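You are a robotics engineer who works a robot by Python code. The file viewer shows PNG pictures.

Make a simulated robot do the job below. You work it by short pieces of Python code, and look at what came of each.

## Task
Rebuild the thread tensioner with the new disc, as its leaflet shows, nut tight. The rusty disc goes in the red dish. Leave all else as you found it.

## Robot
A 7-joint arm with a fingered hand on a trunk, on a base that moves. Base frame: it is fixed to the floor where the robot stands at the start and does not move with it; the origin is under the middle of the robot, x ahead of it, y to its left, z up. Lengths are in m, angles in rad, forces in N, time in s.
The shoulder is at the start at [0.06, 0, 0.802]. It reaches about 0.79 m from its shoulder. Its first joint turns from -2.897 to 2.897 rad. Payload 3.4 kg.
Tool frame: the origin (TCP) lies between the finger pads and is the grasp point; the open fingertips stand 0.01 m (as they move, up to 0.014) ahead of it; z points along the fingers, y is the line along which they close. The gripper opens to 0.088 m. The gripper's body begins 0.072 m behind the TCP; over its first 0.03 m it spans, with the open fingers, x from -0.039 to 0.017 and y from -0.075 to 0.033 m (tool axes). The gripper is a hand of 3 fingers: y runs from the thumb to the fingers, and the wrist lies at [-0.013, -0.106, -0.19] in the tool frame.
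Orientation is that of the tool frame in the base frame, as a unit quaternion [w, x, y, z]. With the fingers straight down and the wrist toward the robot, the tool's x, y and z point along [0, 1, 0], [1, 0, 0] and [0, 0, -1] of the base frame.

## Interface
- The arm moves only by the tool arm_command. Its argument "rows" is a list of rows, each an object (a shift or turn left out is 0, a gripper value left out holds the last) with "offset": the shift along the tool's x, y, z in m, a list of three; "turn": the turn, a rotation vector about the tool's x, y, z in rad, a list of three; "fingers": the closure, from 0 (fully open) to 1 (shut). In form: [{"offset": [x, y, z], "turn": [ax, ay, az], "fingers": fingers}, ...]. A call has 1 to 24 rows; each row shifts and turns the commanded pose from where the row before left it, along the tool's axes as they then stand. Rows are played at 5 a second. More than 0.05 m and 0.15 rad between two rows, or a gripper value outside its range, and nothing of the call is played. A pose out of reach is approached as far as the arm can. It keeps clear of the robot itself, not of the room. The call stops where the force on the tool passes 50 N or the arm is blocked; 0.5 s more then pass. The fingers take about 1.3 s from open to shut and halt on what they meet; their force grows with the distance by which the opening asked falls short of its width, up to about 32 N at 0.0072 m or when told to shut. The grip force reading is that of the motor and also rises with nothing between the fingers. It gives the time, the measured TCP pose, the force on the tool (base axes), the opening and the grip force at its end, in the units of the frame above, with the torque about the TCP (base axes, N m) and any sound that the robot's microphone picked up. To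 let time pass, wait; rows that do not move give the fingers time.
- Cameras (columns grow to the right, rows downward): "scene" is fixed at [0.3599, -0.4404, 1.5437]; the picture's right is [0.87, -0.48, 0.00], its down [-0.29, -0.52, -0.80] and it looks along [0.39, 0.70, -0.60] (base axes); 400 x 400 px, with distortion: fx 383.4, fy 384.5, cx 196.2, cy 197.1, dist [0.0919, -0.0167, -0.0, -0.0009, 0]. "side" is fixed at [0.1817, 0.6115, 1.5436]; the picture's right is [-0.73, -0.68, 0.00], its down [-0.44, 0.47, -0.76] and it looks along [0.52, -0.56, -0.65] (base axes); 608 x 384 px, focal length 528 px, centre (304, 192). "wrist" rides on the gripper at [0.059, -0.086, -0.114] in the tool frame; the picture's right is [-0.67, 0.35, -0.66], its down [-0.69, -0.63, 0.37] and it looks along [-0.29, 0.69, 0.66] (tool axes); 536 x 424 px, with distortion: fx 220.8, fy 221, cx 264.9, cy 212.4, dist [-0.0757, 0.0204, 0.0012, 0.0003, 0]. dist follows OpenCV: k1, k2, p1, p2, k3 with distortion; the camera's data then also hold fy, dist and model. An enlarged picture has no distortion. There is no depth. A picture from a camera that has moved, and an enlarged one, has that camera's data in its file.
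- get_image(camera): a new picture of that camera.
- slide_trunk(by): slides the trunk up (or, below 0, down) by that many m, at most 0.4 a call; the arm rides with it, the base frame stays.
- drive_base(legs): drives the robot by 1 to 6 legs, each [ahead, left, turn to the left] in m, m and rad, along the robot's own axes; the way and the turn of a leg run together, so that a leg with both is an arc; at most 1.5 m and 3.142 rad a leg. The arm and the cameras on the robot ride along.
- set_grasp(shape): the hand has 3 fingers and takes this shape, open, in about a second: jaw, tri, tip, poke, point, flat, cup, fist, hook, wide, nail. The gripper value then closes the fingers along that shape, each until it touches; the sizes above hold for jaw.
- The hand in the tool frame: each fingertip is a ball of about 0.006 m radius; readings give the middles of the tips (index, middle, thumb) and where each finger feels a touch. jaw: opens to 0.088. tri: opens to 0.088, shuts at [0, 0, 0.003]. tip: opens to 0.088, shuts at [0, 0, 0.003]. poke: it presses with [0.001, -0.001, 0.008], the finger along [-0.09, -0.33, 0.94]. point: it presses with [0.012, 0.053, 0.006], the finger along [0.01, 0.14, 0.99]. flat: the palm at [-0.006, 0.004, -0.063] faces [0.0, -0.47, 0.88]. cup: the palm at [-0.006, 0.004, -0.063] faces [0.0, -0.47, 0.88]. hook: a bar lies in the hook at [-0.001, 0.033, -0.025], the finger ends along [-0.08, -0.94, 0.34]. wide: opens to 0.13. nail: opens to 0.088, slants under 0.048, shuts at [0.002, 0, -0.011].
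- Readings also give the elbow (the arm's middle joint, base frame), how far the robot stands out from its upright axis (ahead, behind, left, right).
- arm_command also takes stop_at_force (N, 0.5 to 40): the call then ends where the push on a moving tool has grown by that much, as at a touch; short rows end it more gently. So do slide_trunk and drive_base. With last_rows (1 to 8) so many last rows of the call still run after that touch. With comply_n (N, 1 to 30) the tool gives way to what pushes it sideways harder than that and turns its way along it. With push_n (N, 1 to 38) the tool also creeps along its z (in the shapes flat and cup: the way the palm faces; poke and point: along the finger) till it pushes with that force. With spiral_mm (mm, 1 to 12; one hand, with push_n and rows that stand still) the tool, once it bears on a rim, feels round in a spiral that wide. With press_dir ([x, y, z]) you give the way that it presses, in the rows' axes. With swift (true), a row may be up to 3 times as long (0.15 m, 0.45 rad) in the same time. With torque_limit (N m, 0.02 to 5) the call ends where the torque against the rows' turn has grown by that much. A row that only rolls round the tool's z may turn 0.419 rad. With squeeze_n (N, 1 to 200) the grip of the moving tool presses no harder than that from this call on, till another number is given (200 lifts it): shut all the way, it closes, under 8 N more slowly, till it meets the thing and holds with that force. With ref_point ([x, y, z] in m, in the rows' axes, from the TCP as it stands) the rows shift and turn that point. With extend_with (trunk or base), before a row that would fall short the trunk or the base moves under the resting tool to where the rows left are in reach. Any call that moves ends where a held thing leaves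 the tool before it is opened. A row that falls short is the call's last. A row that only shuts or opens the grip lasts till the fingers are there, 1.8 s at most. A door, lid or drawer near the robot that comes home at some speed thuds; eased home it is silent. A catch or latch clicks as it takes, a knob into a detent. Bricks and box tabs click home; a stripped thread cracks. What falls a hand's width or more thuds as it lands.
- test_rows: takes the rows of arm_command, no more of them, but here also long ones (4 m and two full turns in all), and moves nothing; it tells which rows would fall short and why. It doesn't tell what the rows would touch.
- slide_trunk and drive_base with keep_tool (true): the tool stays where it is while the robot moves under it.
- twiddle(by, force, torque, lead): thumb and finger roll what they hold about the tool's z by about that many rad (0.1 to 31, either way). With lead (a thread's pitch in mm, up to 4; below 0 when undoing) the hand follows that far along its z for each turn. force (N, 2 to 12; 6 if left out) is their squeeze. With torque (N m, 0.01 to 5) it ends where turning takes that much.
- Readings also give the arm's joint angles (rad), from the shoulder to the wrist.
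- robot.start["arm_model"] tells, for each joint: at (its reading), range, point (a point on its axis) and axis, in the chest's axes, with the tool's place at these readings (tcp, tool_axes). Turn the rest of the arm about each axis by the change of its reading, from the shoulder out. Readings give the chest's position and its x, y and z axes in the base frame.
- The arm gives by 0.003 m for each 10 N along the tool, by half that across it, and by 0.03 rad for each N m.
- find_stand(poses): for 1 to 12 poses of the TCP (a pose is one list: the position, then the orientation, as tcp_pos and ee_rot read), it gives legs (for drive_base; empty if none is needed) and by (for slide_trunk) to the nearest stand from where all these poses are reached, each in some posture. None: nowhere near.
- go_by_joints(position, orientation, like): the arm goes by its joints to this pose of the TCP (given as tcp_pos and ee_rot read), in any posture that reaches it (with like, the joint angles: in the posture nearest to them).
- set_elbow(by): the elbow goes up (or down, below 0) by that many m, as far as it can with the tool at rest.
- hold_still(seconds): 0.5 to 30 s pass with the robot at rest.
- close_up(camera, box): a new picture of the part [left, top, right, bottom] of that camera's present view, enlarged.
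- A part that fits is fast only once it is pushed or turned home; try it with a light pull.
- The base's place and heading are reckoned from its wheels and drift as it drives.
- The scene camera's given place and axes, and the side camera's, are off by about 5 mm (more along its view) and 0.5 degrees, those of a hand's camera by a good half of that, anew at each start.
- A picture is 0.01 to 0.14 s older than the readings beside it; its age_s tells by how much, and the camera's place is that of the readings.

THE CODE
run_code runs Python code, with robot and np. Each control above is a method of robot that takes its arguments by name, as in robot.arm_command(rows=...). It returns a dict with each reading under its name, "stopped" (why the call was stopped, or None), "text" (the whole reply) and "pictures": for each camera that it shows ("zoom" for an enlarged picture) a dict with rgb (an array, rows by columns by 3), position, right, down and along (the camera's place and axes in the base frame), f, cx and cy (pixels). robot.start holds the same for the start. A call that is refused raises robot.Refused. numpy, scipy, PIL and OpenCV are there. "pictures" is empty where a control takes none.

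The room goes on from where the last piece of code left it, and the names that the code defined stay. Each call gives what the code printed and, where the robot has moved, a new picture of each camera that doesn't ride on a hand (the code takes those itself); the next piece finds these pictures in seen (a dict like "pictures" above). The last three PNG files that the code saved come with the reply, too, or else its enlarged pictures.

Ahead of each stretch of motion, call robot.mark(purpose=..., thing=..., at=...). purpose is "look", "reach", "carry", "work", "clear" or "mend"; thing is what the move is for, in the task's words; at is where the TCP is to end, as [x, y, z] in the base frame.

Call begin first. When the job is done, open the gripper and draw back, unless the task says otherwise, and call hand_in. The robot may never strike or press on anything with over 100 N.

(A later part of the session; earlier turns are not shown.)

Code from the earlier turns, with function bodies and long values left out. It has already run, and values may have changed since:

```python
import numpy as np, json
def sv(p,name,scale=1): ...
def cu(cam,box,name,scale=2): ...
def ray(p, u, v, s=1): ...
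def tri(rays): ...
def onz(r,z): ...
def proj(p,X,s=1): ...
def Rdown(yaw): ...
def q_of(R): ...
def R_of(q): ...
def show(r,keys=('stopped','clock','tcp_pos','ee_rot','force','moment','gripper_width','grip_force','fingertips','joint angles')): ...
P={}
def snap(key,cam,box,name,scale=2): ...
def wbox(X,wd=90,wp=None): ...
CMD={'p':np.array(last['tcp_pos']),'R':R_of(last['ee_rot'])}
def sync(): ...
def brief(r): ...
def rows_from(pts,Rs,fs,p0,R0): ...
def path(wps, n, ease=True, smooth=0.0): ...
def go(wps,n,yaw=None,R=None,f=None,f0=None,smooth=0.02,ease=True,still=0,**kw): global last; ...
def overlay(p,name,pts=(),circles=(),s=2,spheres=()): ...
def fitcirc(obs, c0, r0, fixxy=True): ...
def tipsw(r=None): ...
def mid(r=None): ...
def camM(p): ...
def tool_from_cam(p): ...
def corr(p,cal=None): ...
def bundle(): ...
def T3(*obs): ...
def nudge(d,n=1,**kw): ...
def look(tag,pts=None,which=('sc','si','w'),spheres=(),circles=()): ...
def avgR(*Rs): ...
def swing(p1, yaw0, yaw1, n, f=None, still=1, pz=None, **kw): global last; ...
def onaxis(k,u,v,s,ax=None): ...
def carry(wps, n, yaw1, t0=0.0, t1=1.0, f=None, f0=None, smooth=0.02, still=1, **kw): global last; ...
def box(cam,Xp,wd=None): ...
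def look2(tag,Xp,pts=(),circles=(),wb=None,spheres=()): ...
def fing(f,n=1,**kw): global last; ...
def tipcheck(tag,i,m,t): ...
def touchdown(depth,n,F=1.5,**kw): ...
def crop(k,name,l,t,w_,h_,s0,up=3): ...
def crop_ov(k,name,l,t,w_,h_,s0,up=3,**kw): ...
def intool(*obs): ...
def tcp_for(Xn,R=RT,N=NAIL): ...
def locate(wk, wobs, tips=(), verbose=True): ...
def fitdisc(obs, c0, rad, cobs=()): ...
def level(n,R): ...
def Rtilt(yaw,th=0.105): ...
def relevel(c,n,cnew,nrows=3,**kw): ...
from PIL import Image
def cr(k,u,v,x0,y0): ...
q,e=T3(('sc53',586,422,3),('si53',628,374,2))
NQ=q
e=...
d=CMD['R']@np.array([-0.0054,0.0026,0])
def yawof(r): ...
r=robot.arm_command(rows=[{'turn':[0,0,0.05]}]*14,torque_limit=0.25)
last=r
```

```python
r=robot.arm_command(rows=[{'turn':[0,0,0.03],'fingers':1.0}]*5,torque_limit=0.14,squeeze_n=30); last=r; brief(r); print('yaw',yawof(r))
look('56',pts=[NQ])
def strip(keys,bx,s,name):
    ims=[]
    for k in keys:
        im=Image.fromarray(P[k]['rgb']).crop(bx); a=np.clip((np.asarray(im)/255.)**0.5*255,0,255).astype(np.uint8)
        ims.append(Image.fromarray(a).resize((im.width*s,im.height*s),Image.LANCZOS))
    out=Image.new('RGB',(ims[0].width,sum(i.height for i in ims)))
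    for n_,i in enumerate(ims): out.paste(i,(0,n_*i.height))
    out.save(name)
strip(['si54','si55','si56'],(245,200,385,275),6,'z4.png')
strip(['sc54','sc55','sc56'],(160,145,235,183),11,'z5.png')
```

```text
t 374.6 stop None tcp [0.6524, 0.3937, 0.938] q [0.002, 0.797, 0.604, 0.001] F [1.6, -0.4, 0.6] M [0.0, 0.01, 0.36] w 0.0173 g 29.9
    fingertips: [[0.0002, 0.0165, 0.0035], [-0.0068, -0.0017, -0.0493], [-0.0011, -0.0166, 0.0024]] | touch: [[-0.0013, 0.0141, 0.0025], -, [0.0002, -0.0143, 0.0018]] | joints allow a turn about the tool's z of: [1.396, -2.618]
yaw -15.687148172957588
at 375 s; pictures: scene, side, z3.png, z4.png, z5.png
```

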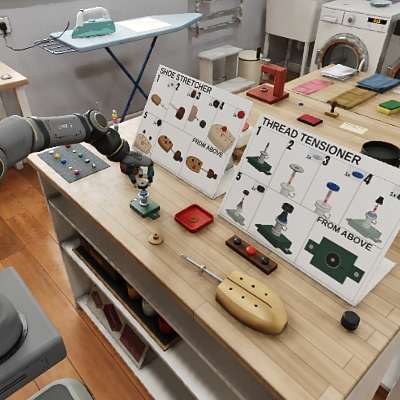

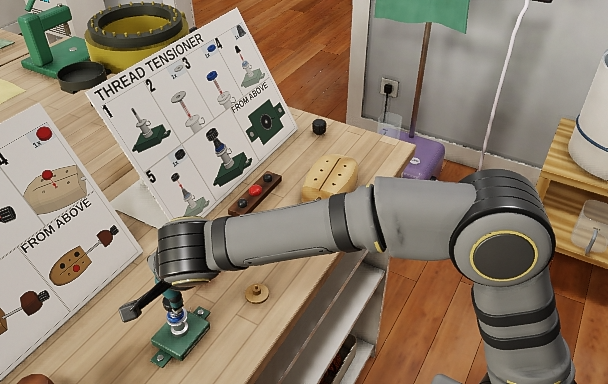

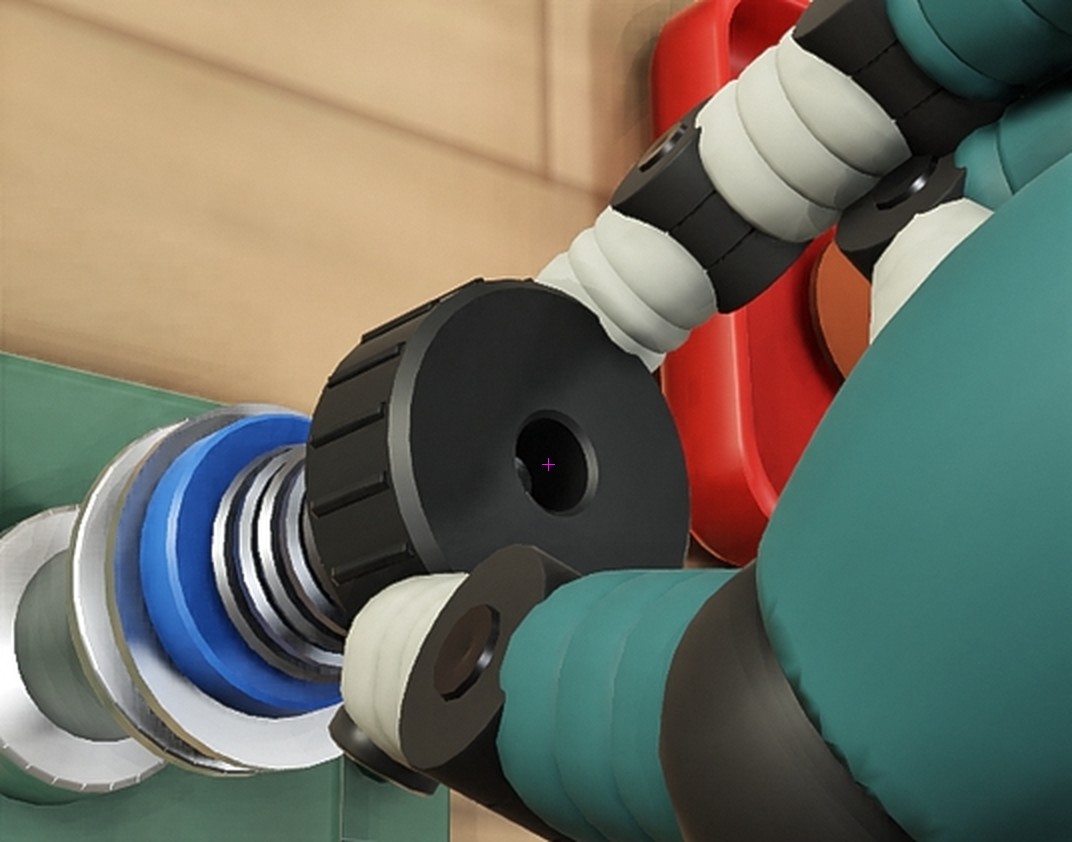

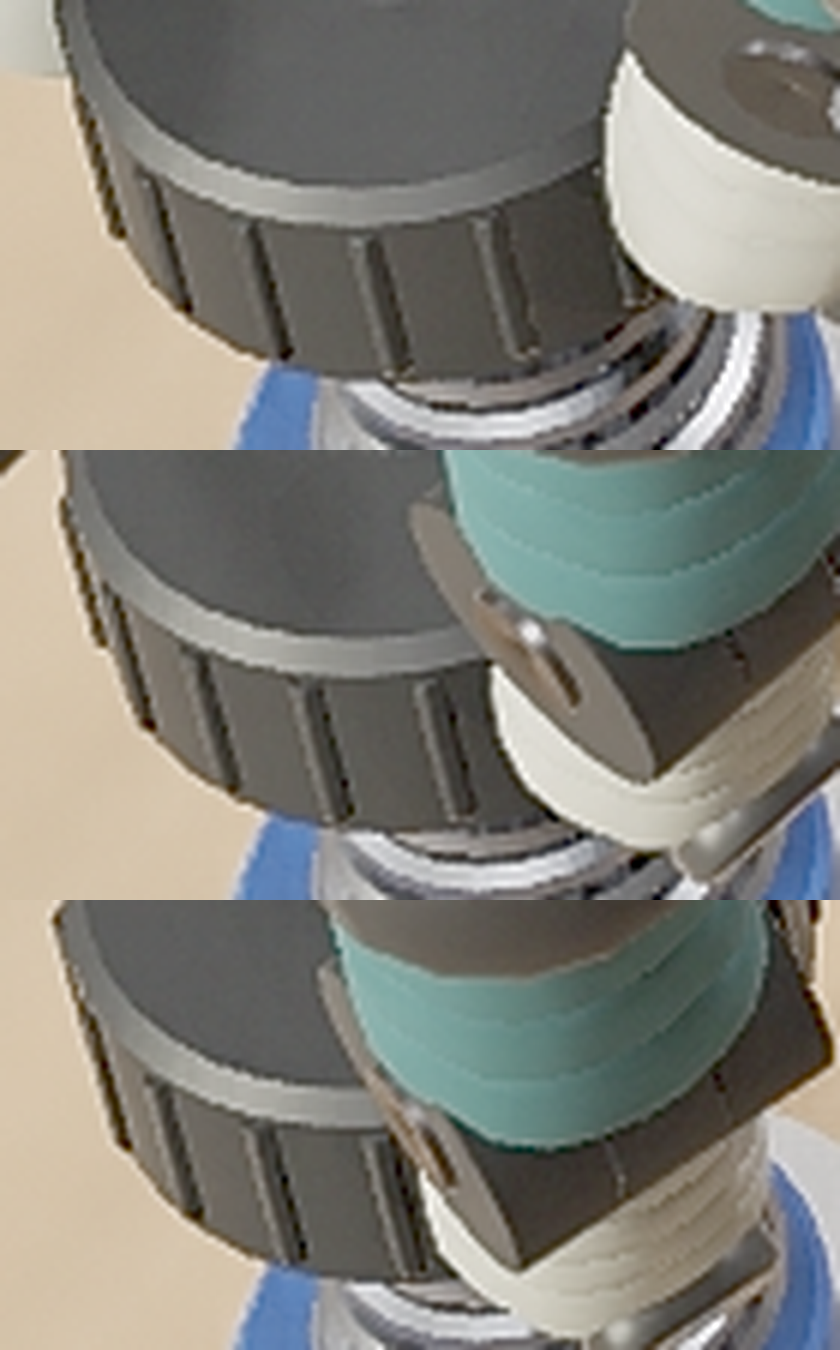

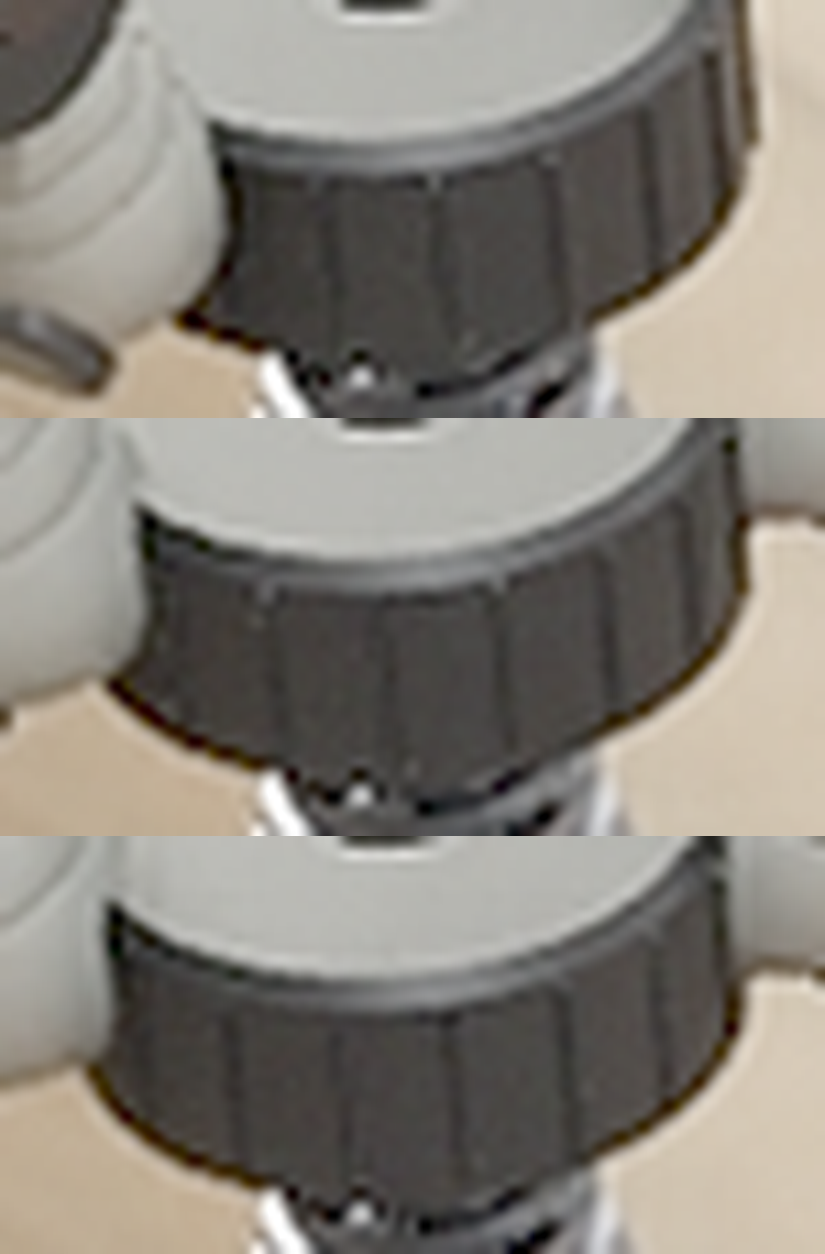

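```python
a=robot.close_up(camera='scene',box=[215,165,315,265])['pictures']['zoom']['rgb']; Image.fromarray(a).resize((1000,1000),Image.LANCZOS).save('z1.png')
a=robot.close_up(camera='scene',box=[215,100,400,310])['pictures']['zoom']['rgb']; im=Image.fromarray(a); im.resize((im.width*3,im.height*3),Image.LANCZOS).save('z2.png')
a=robot.close_up(camera='side',box=[150,100,300,230])['pictures']['zoom']['rgb']; im=Image.fromarray(a); im.resize((im.width*2,im.height*2),Image.LANCZOS).save('z3.png')
```

```text
at 375 s; pictures: z1.png, z2.png, z3.png
```

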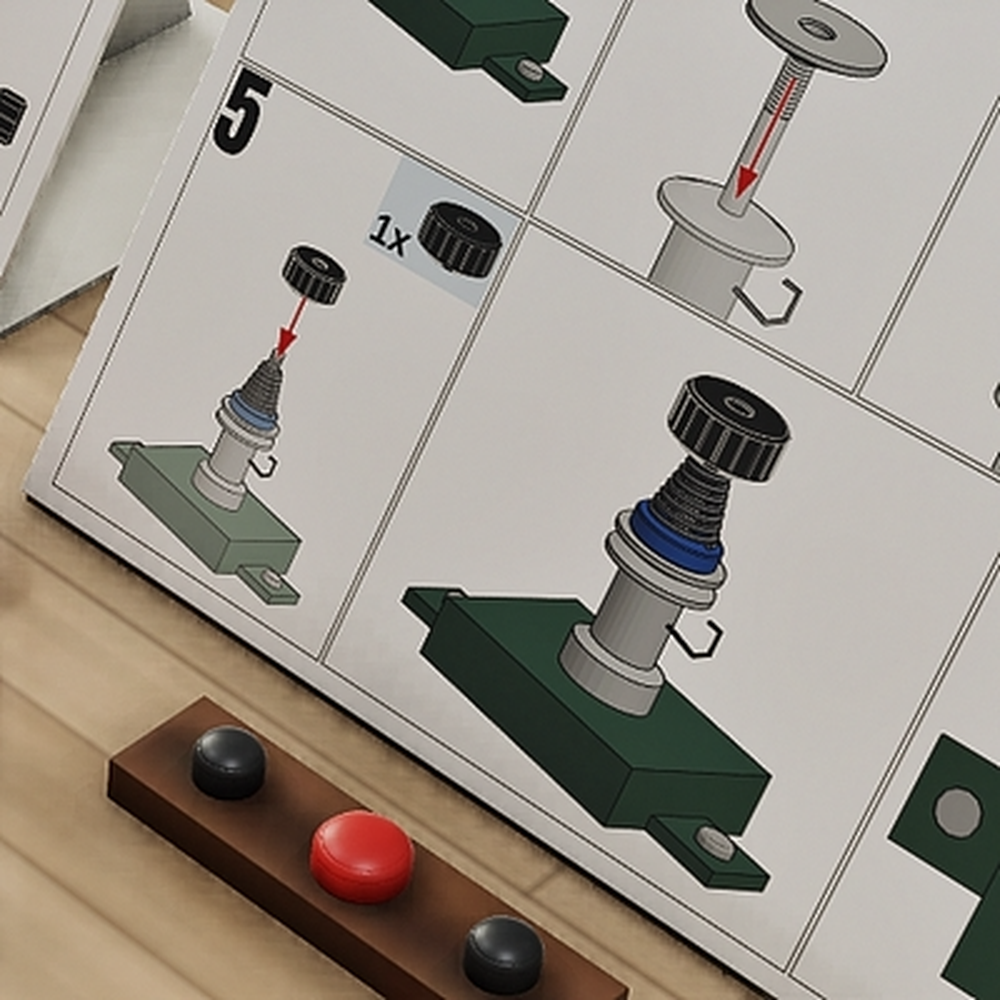

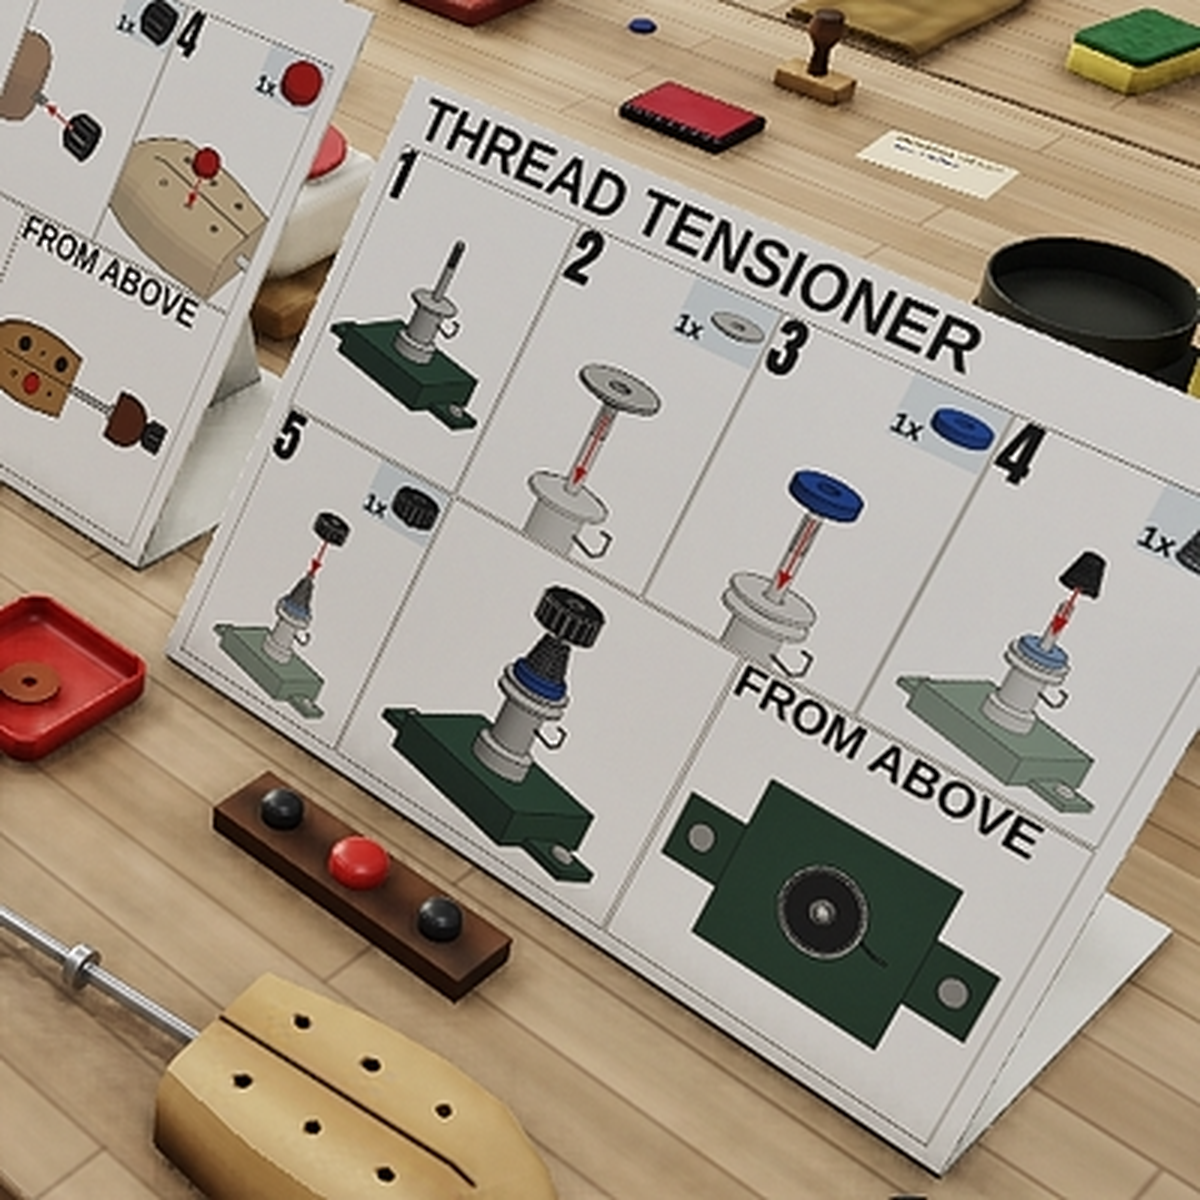

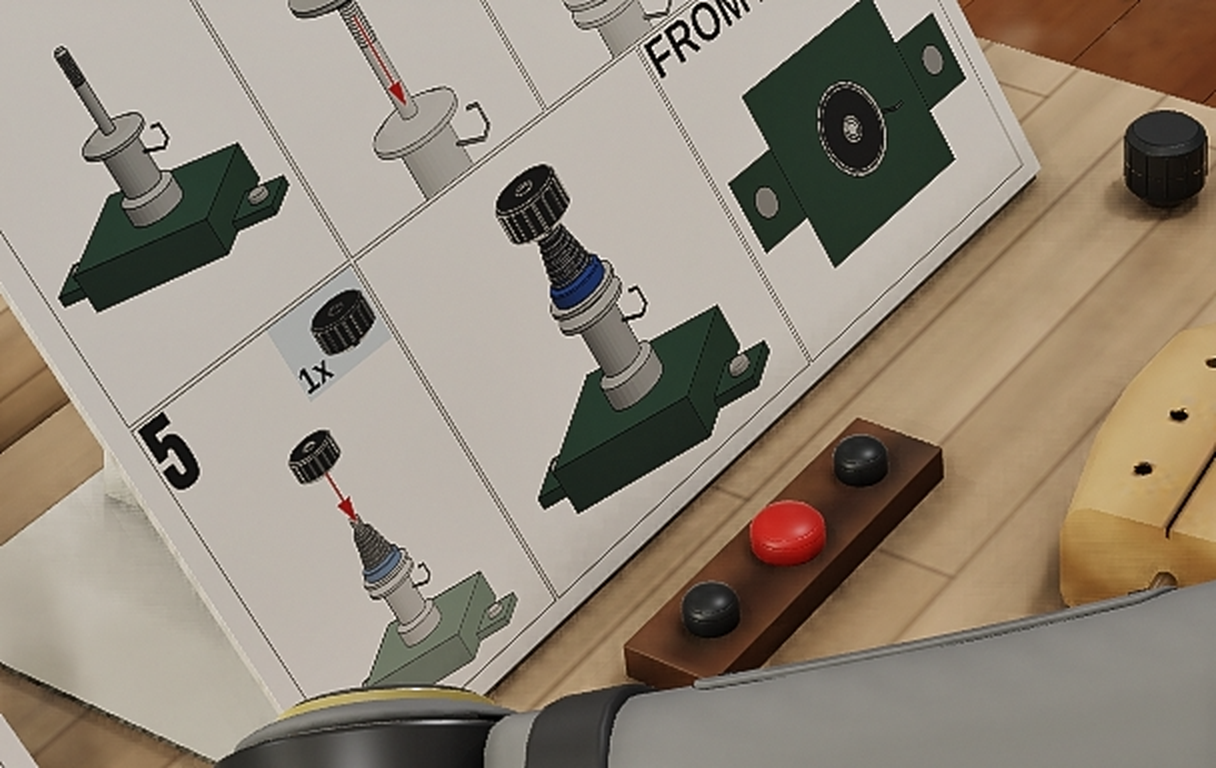

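```python
r=robot.arm_command(rows=[{'turn':[0,0,0.03]}]*5,torque_limit=0.13); last=r; brief(r); print('yaw',yawof(r))
look('57',pts=[NQ])
strip(['sc55','sc56','sc57'],(160,145,235,183),11,'z5.png')
```

```text
t 375.9 stop None tcp [0.6524, 0.3938, 0.938] q [0.0, 0.841, 0.541, 0.002] F [3.1, -0.3, 1.5] M [-0.02, -0.03, 0.37] w 0.0173 g 29.9
    fingertips: [[0.0002, 0.0165, 0.0035], [-0.0068, -0.0017, -0.0493], [-0.0011, -0.0166, 0.0024]] | touch: [[-0.0008, 0.0145, 0.0029], -, [-0.0008, -0.0146, 0.0022]] | joints allow a turn about the tool's z of: [1.222, -2.793]
yaw -24.495329667124338
at 376 s; pictures: scene, side, z2.png, z3.png, z5.png
```

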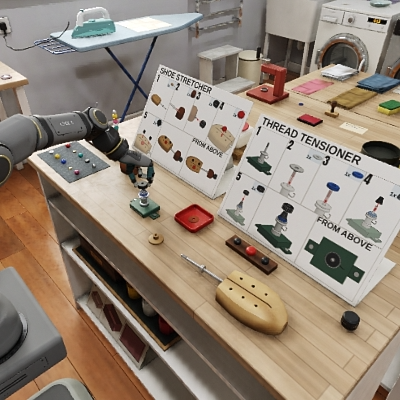

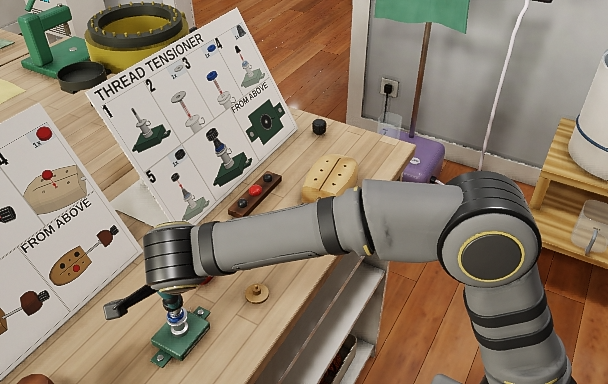

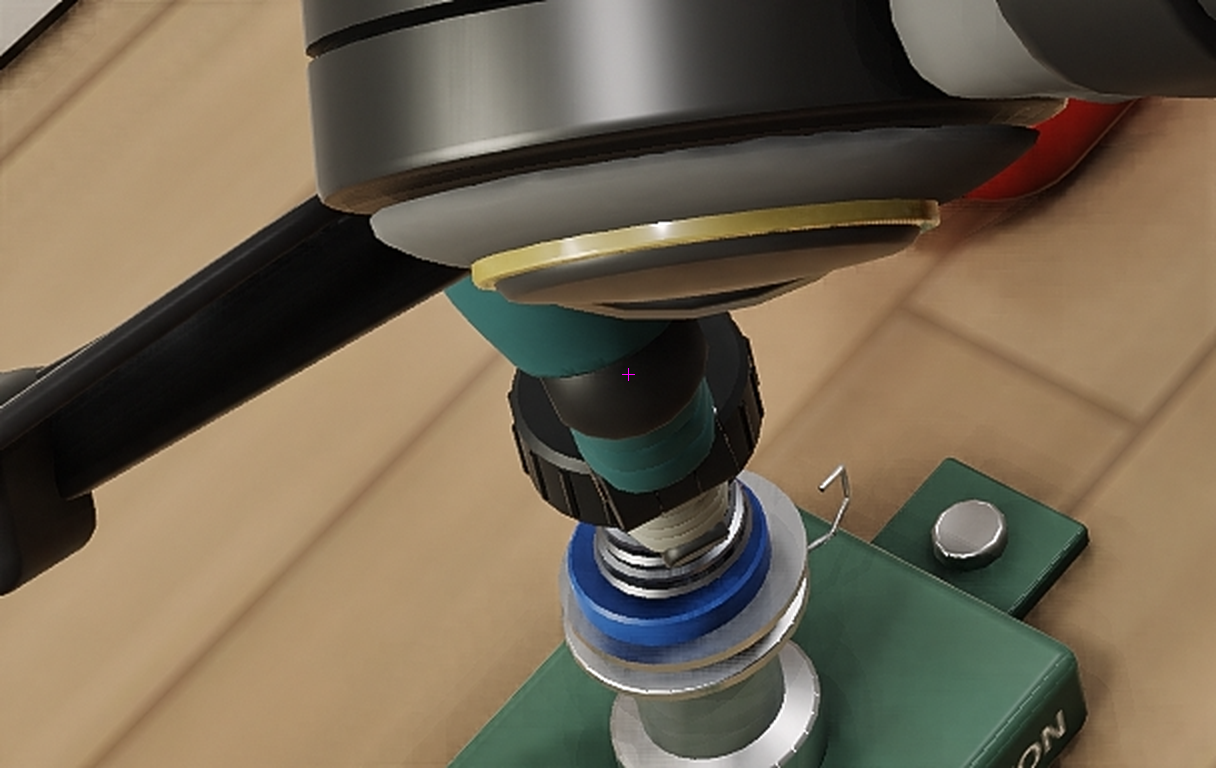

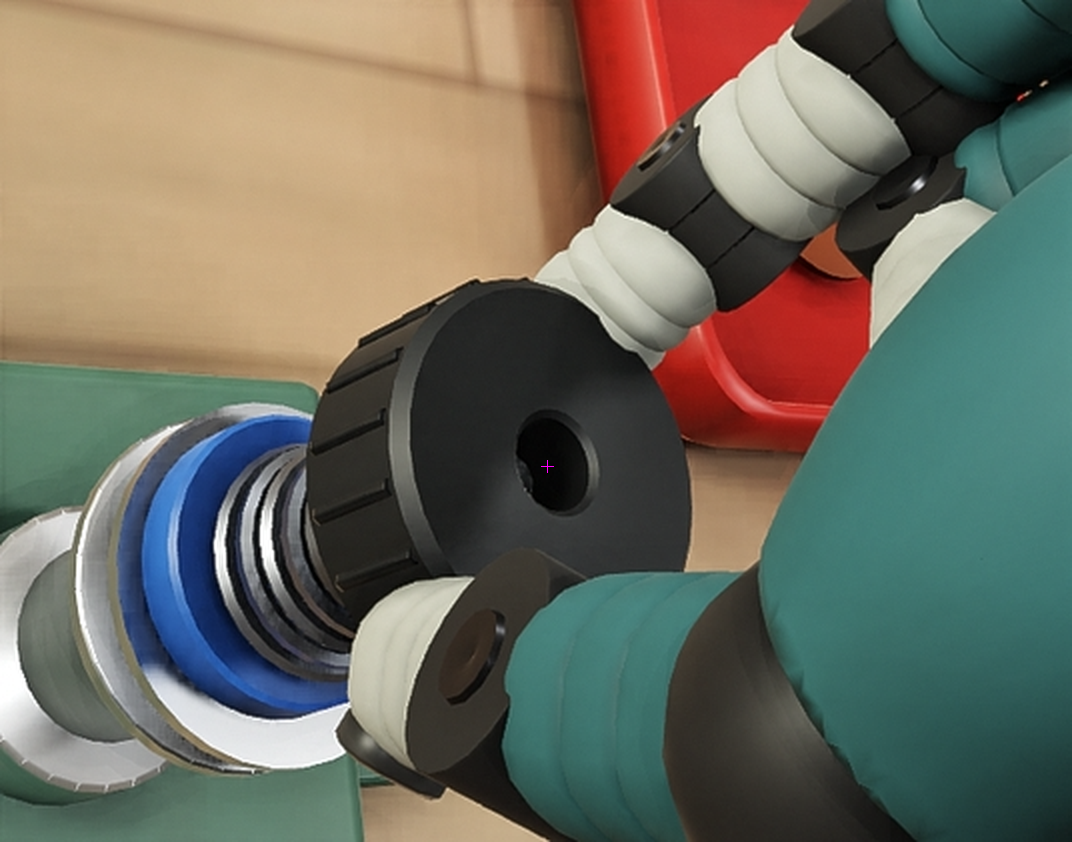

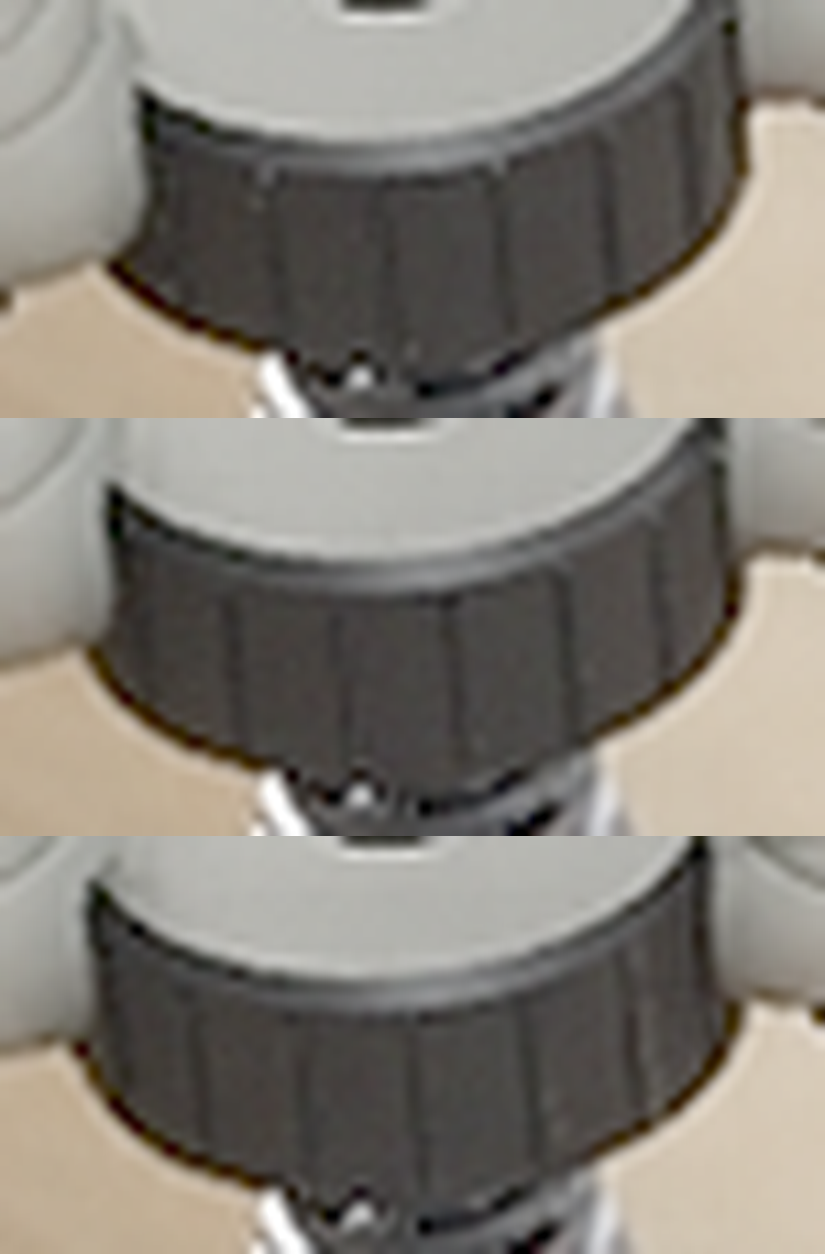

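```python
r=robot.arm_command(rows=[{'turn':[0,0,0.035],'fingers':1.0}]*8,torque_limit=0.13,squeeze_n=32); last=r; brief(r); print('yaw',yawof(r))
look('58',pts=[NQ])
strip(['sc56','sc57','sc58'],(160,145,235,183),11,'z5.png')
```

```text
t 378.0 stop None tcp [0.6525, 0.394, 0.9381] q [0.003, 0.908, 0.42, 0.002] F [2.5, -0.6, 1.3] M [-0.01, -0.04, 0.49] w 0.0168 g 31.7
    fingertips: [[0.0002, 0.0165, 0.0035], [-0.0068, -0.0017, -0.0493], [-0.0021, -0.0168, 0.0019]] | touch: [[0.0001, 0.0145, 0.0026], -, [-0.0021, -0.0139, 0.0025]] | joints allow a turn about the tool's z of: [0.873, -3.142]
yaw -40.35394593795315
at 378 s; pictures: scene, side, z2.png, z3.png, z5.png
```

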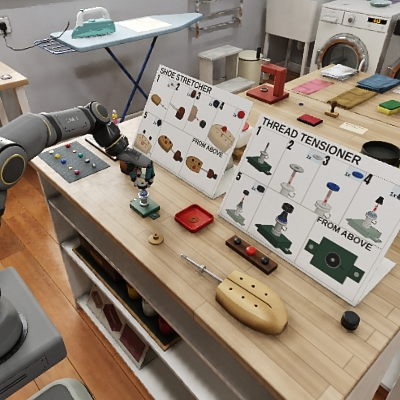

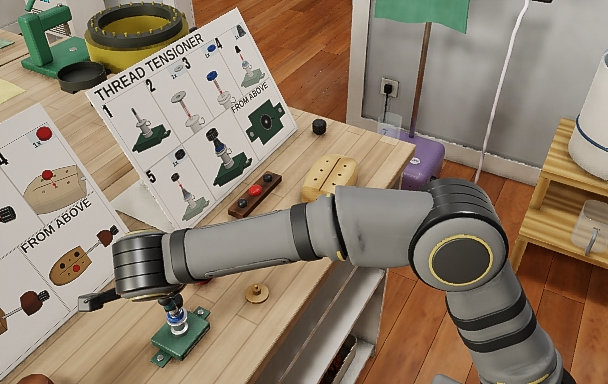

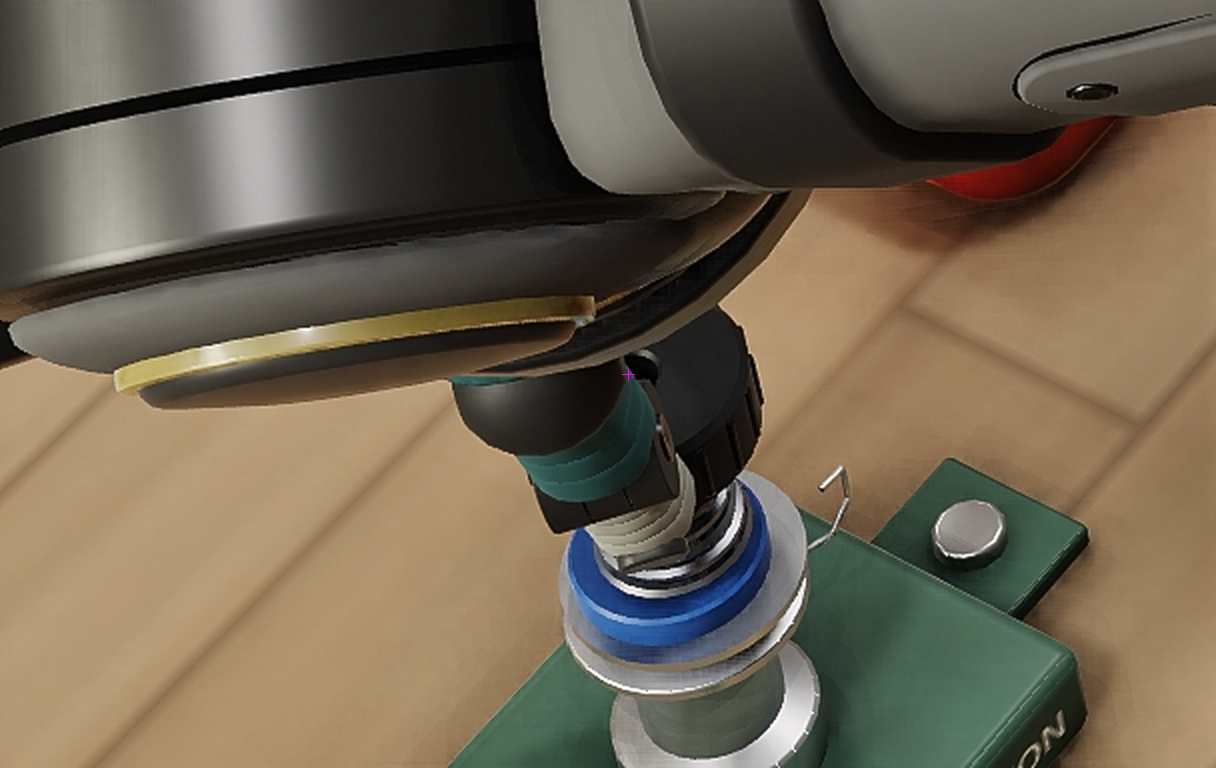

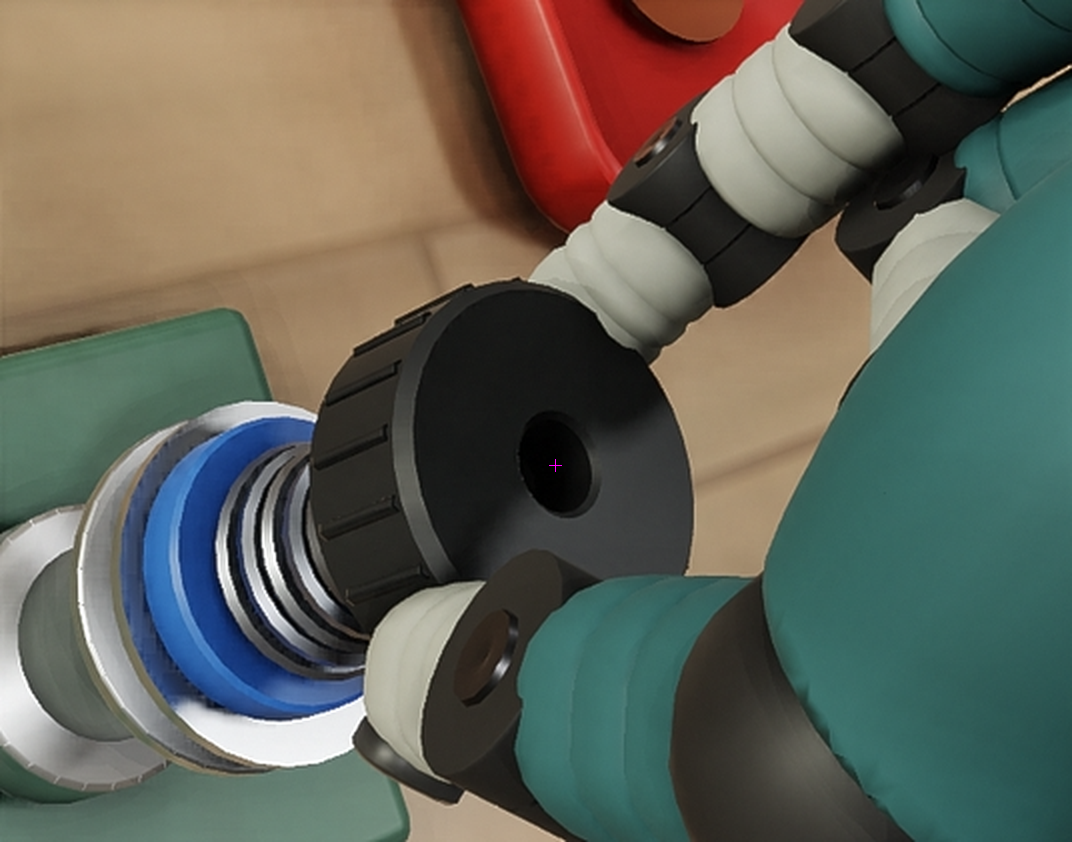

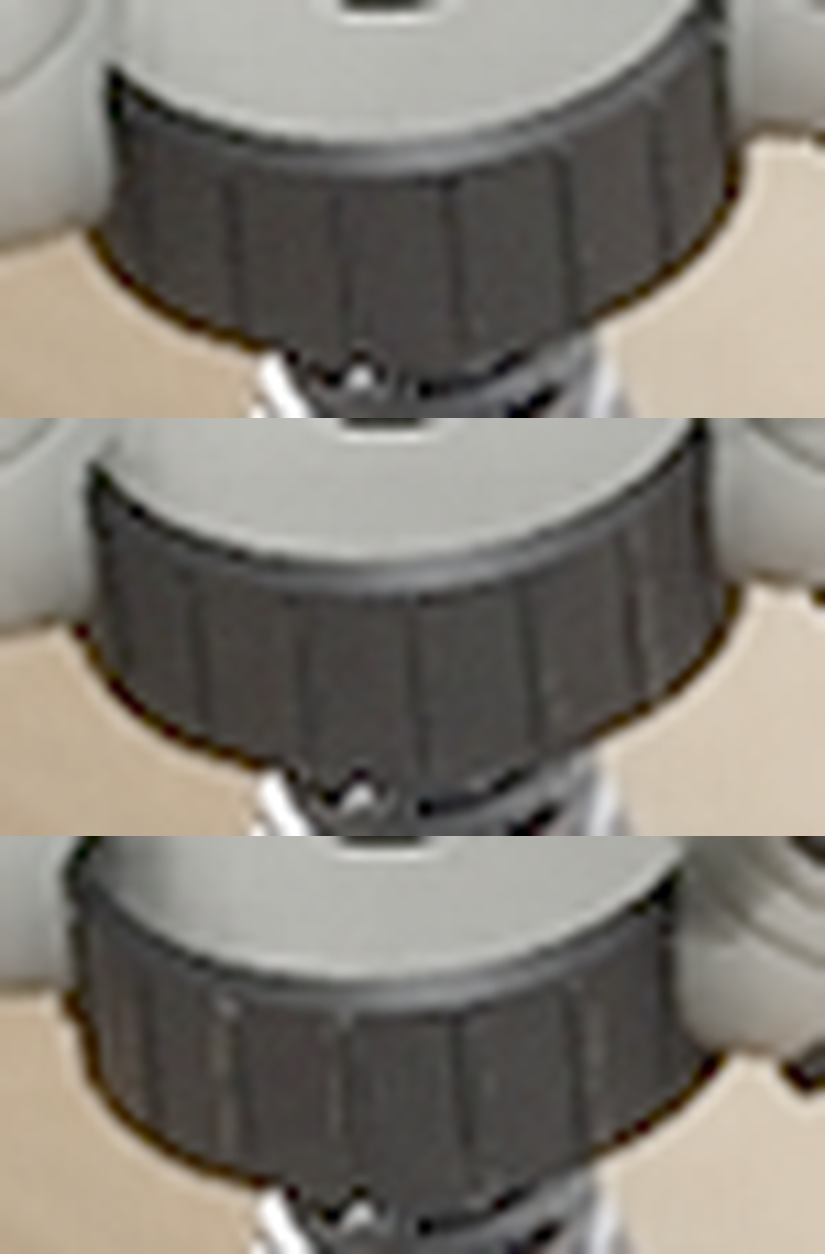

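```python
robot.mark(purpose='clear',thing='knurled nut',at=[0.53,0.37,1.04])
r=fing(0.5,1); sync()
p=CMD['p'].copy()
r=carry([[p[0],p[1],0.985],[0.53,0.37,1.04]],13,np.radians(5),t0=0.25,t1=1.0,f=0.2,f0=0.5,smooth=0.025)
look('59',pts=[],which=('sc','si'))
a=robot.close_up(camera='side',box=[140,215,290,385-1])['pictures']['zoom']['rgb']; im=Image.fromarray(a); im.resize((im.width*2,im.height*2),Image.LANCZOS).save('z3.png')
```

```text
t 379.4 stop None tcp [0.6521, 0.3942, 0.9385] q [0.002, 0.911, 0.413, 0.001] F [0.2, 1.6, 0.3] M [0.02, -0.01, -0.03] w 0.0443 g 0.1
    mean force: [0.93, -0.21, -0.16] | fingertips: [[0.0006, 0.0291, 0.0026], [-0.0073, -0.0025, -0.0409], [-0.0014, -0.0287, 0.0017]] | joints allow a turn about the tool's z of: [0.873, -3.142]
t 382.8 stop None tcp [0.531, 0.37, 1.0408] q [-0.002, 0.677, 0.736, 0.001] F [0.4, 0.2, 1.1] M [0.01, 0.01, 0.02] w 0.0672 g 0.0
    fingertips: [[-0.0004, 0.0411, 0.0034], [-0.0075, -0.0032, -0.0393], [-0.0001, -0.0413, 0.0023]] | joints allow a turn about the tool's z of: [1.571, -2.443]
at 383 s; pictures: scene, side, z1.png, z2.png, z3.png
```

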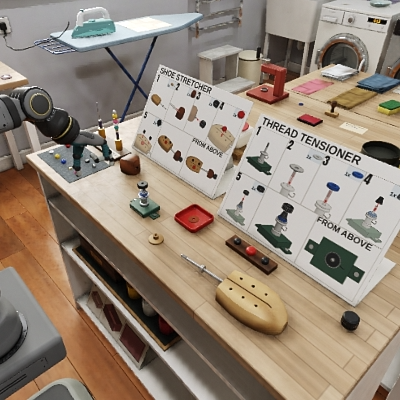

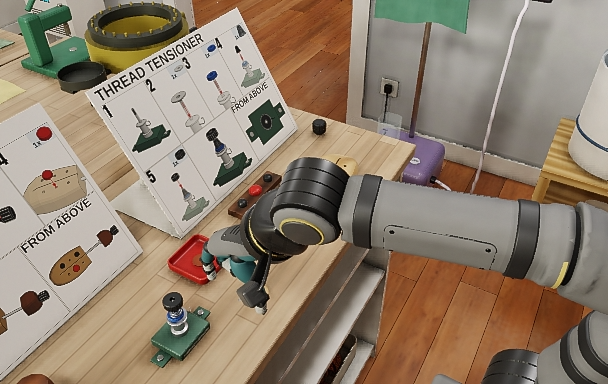

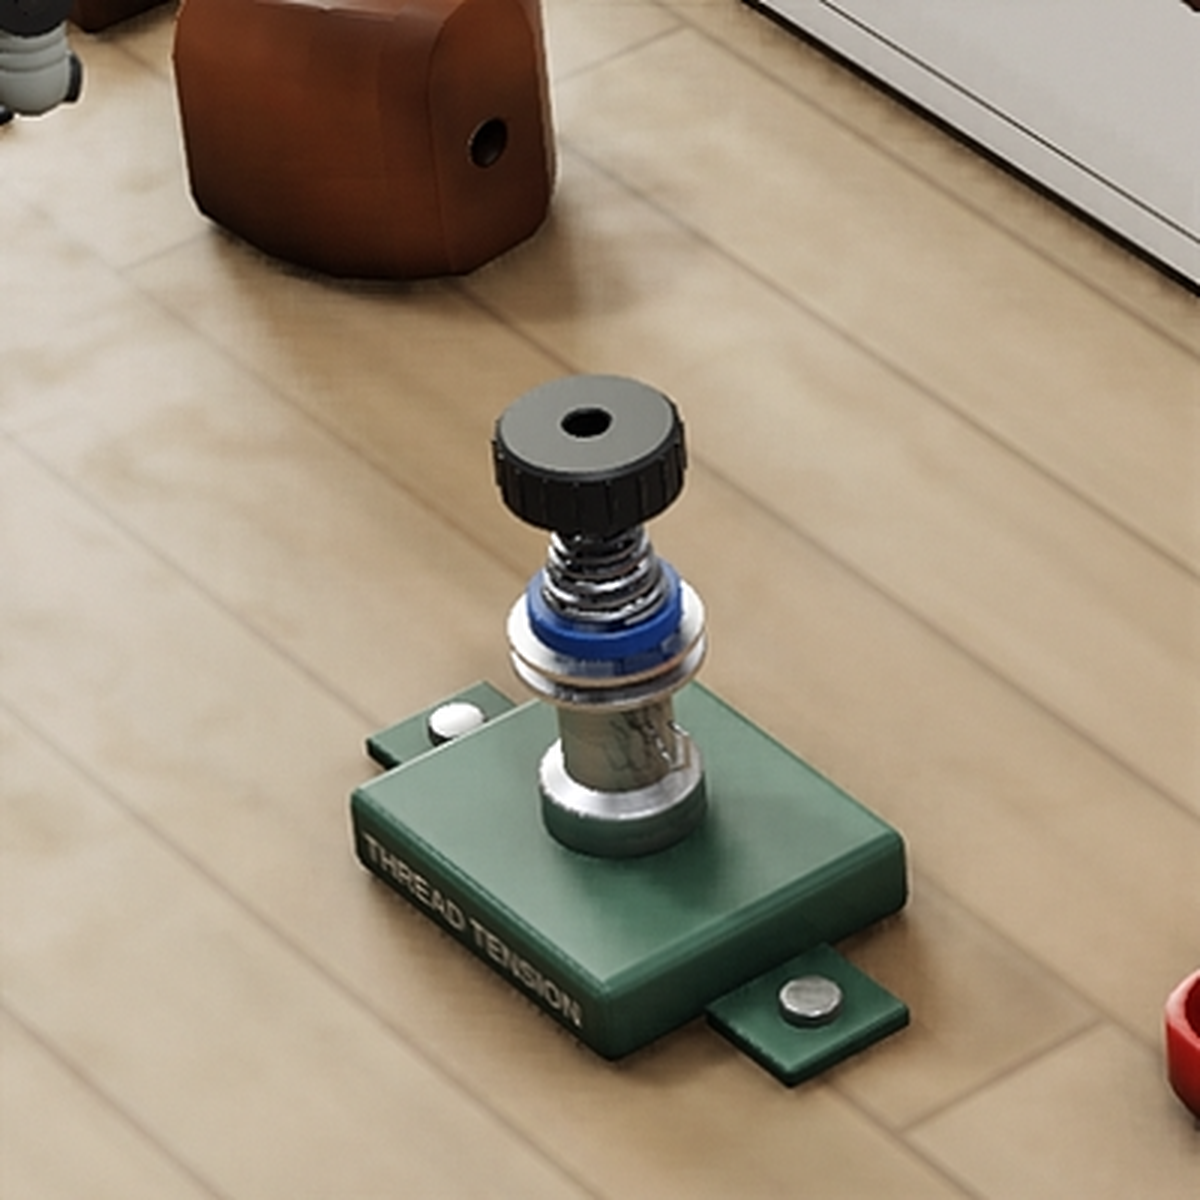

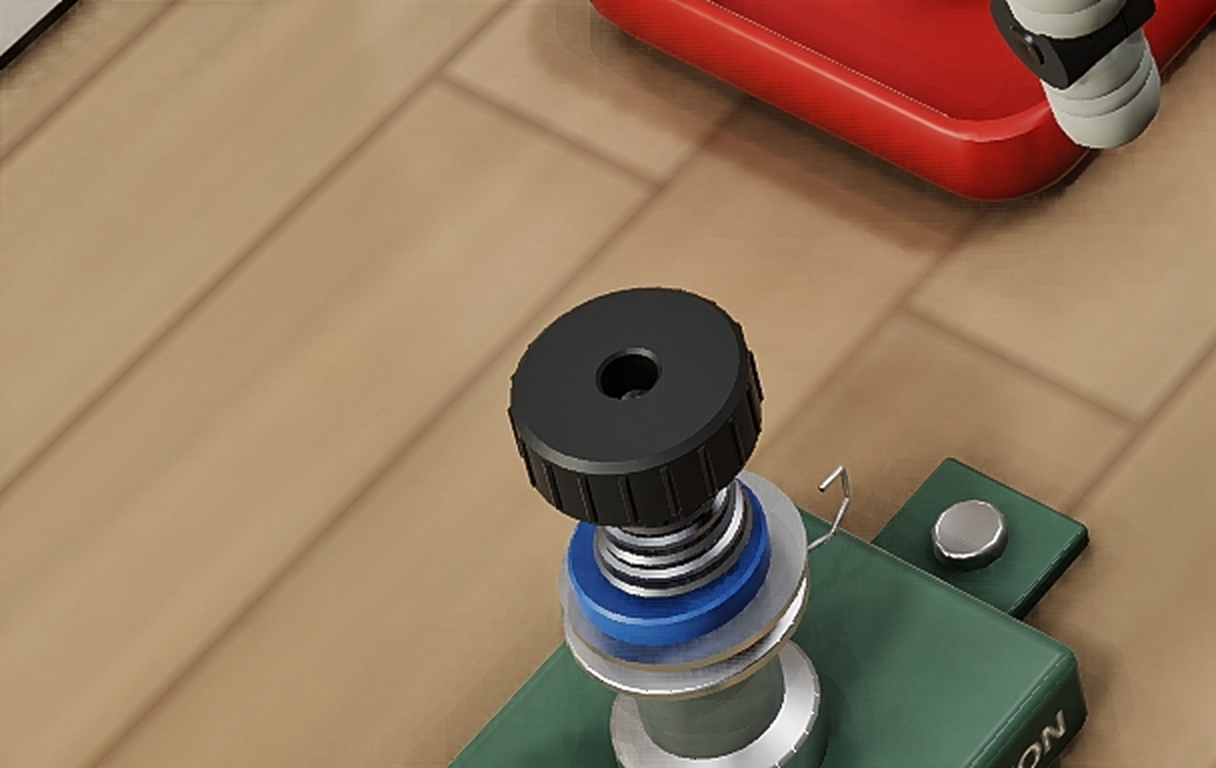

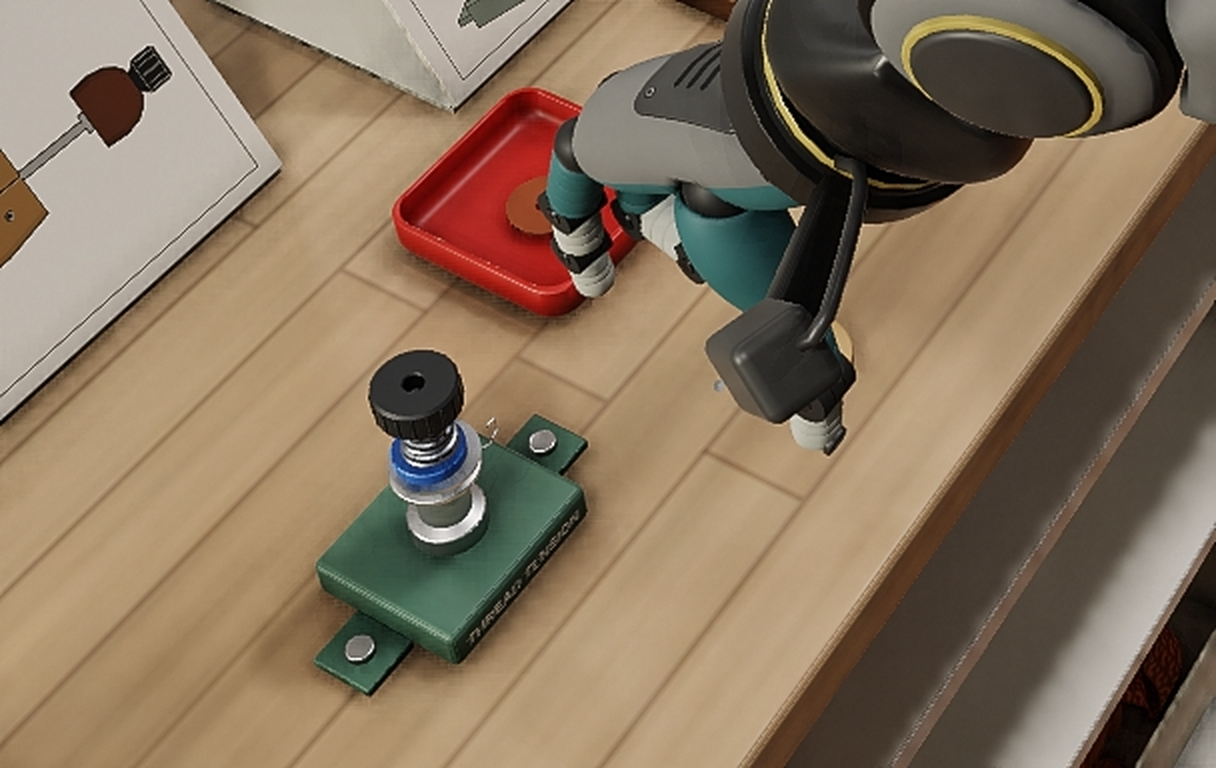

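```python
for cam,nm,s in (('scene','z1.png',2),('side','z2.png',2)):
    a=robot.start['pictures'][cam]['rgb']; b=robot.get_image(camera=cam)['pictures'][cam]['rgb']
    im=Image.fromarray(np.concatenate([a,b],axis=1 if cam=='scene' else 0)); im.resize((im.width*s,im.height*s),Image.LANCZOS).save(nm)
a=robot.close_up(camera='scene',box=[120,160,230,270])['pictures']['zoom']['rgb']; Image.fromarray(a).resize((1000,1000),Image.LANCZOS).save('z3.png')
print(T3(('sc59',586,422,3),('si59',628,374,2)))
```

```text
(array([0.6524, 0.3929, 0.9413]), array([0.07, 0.07]))
at 383 s; pictures: z1.png, z2.png, z3.png
```

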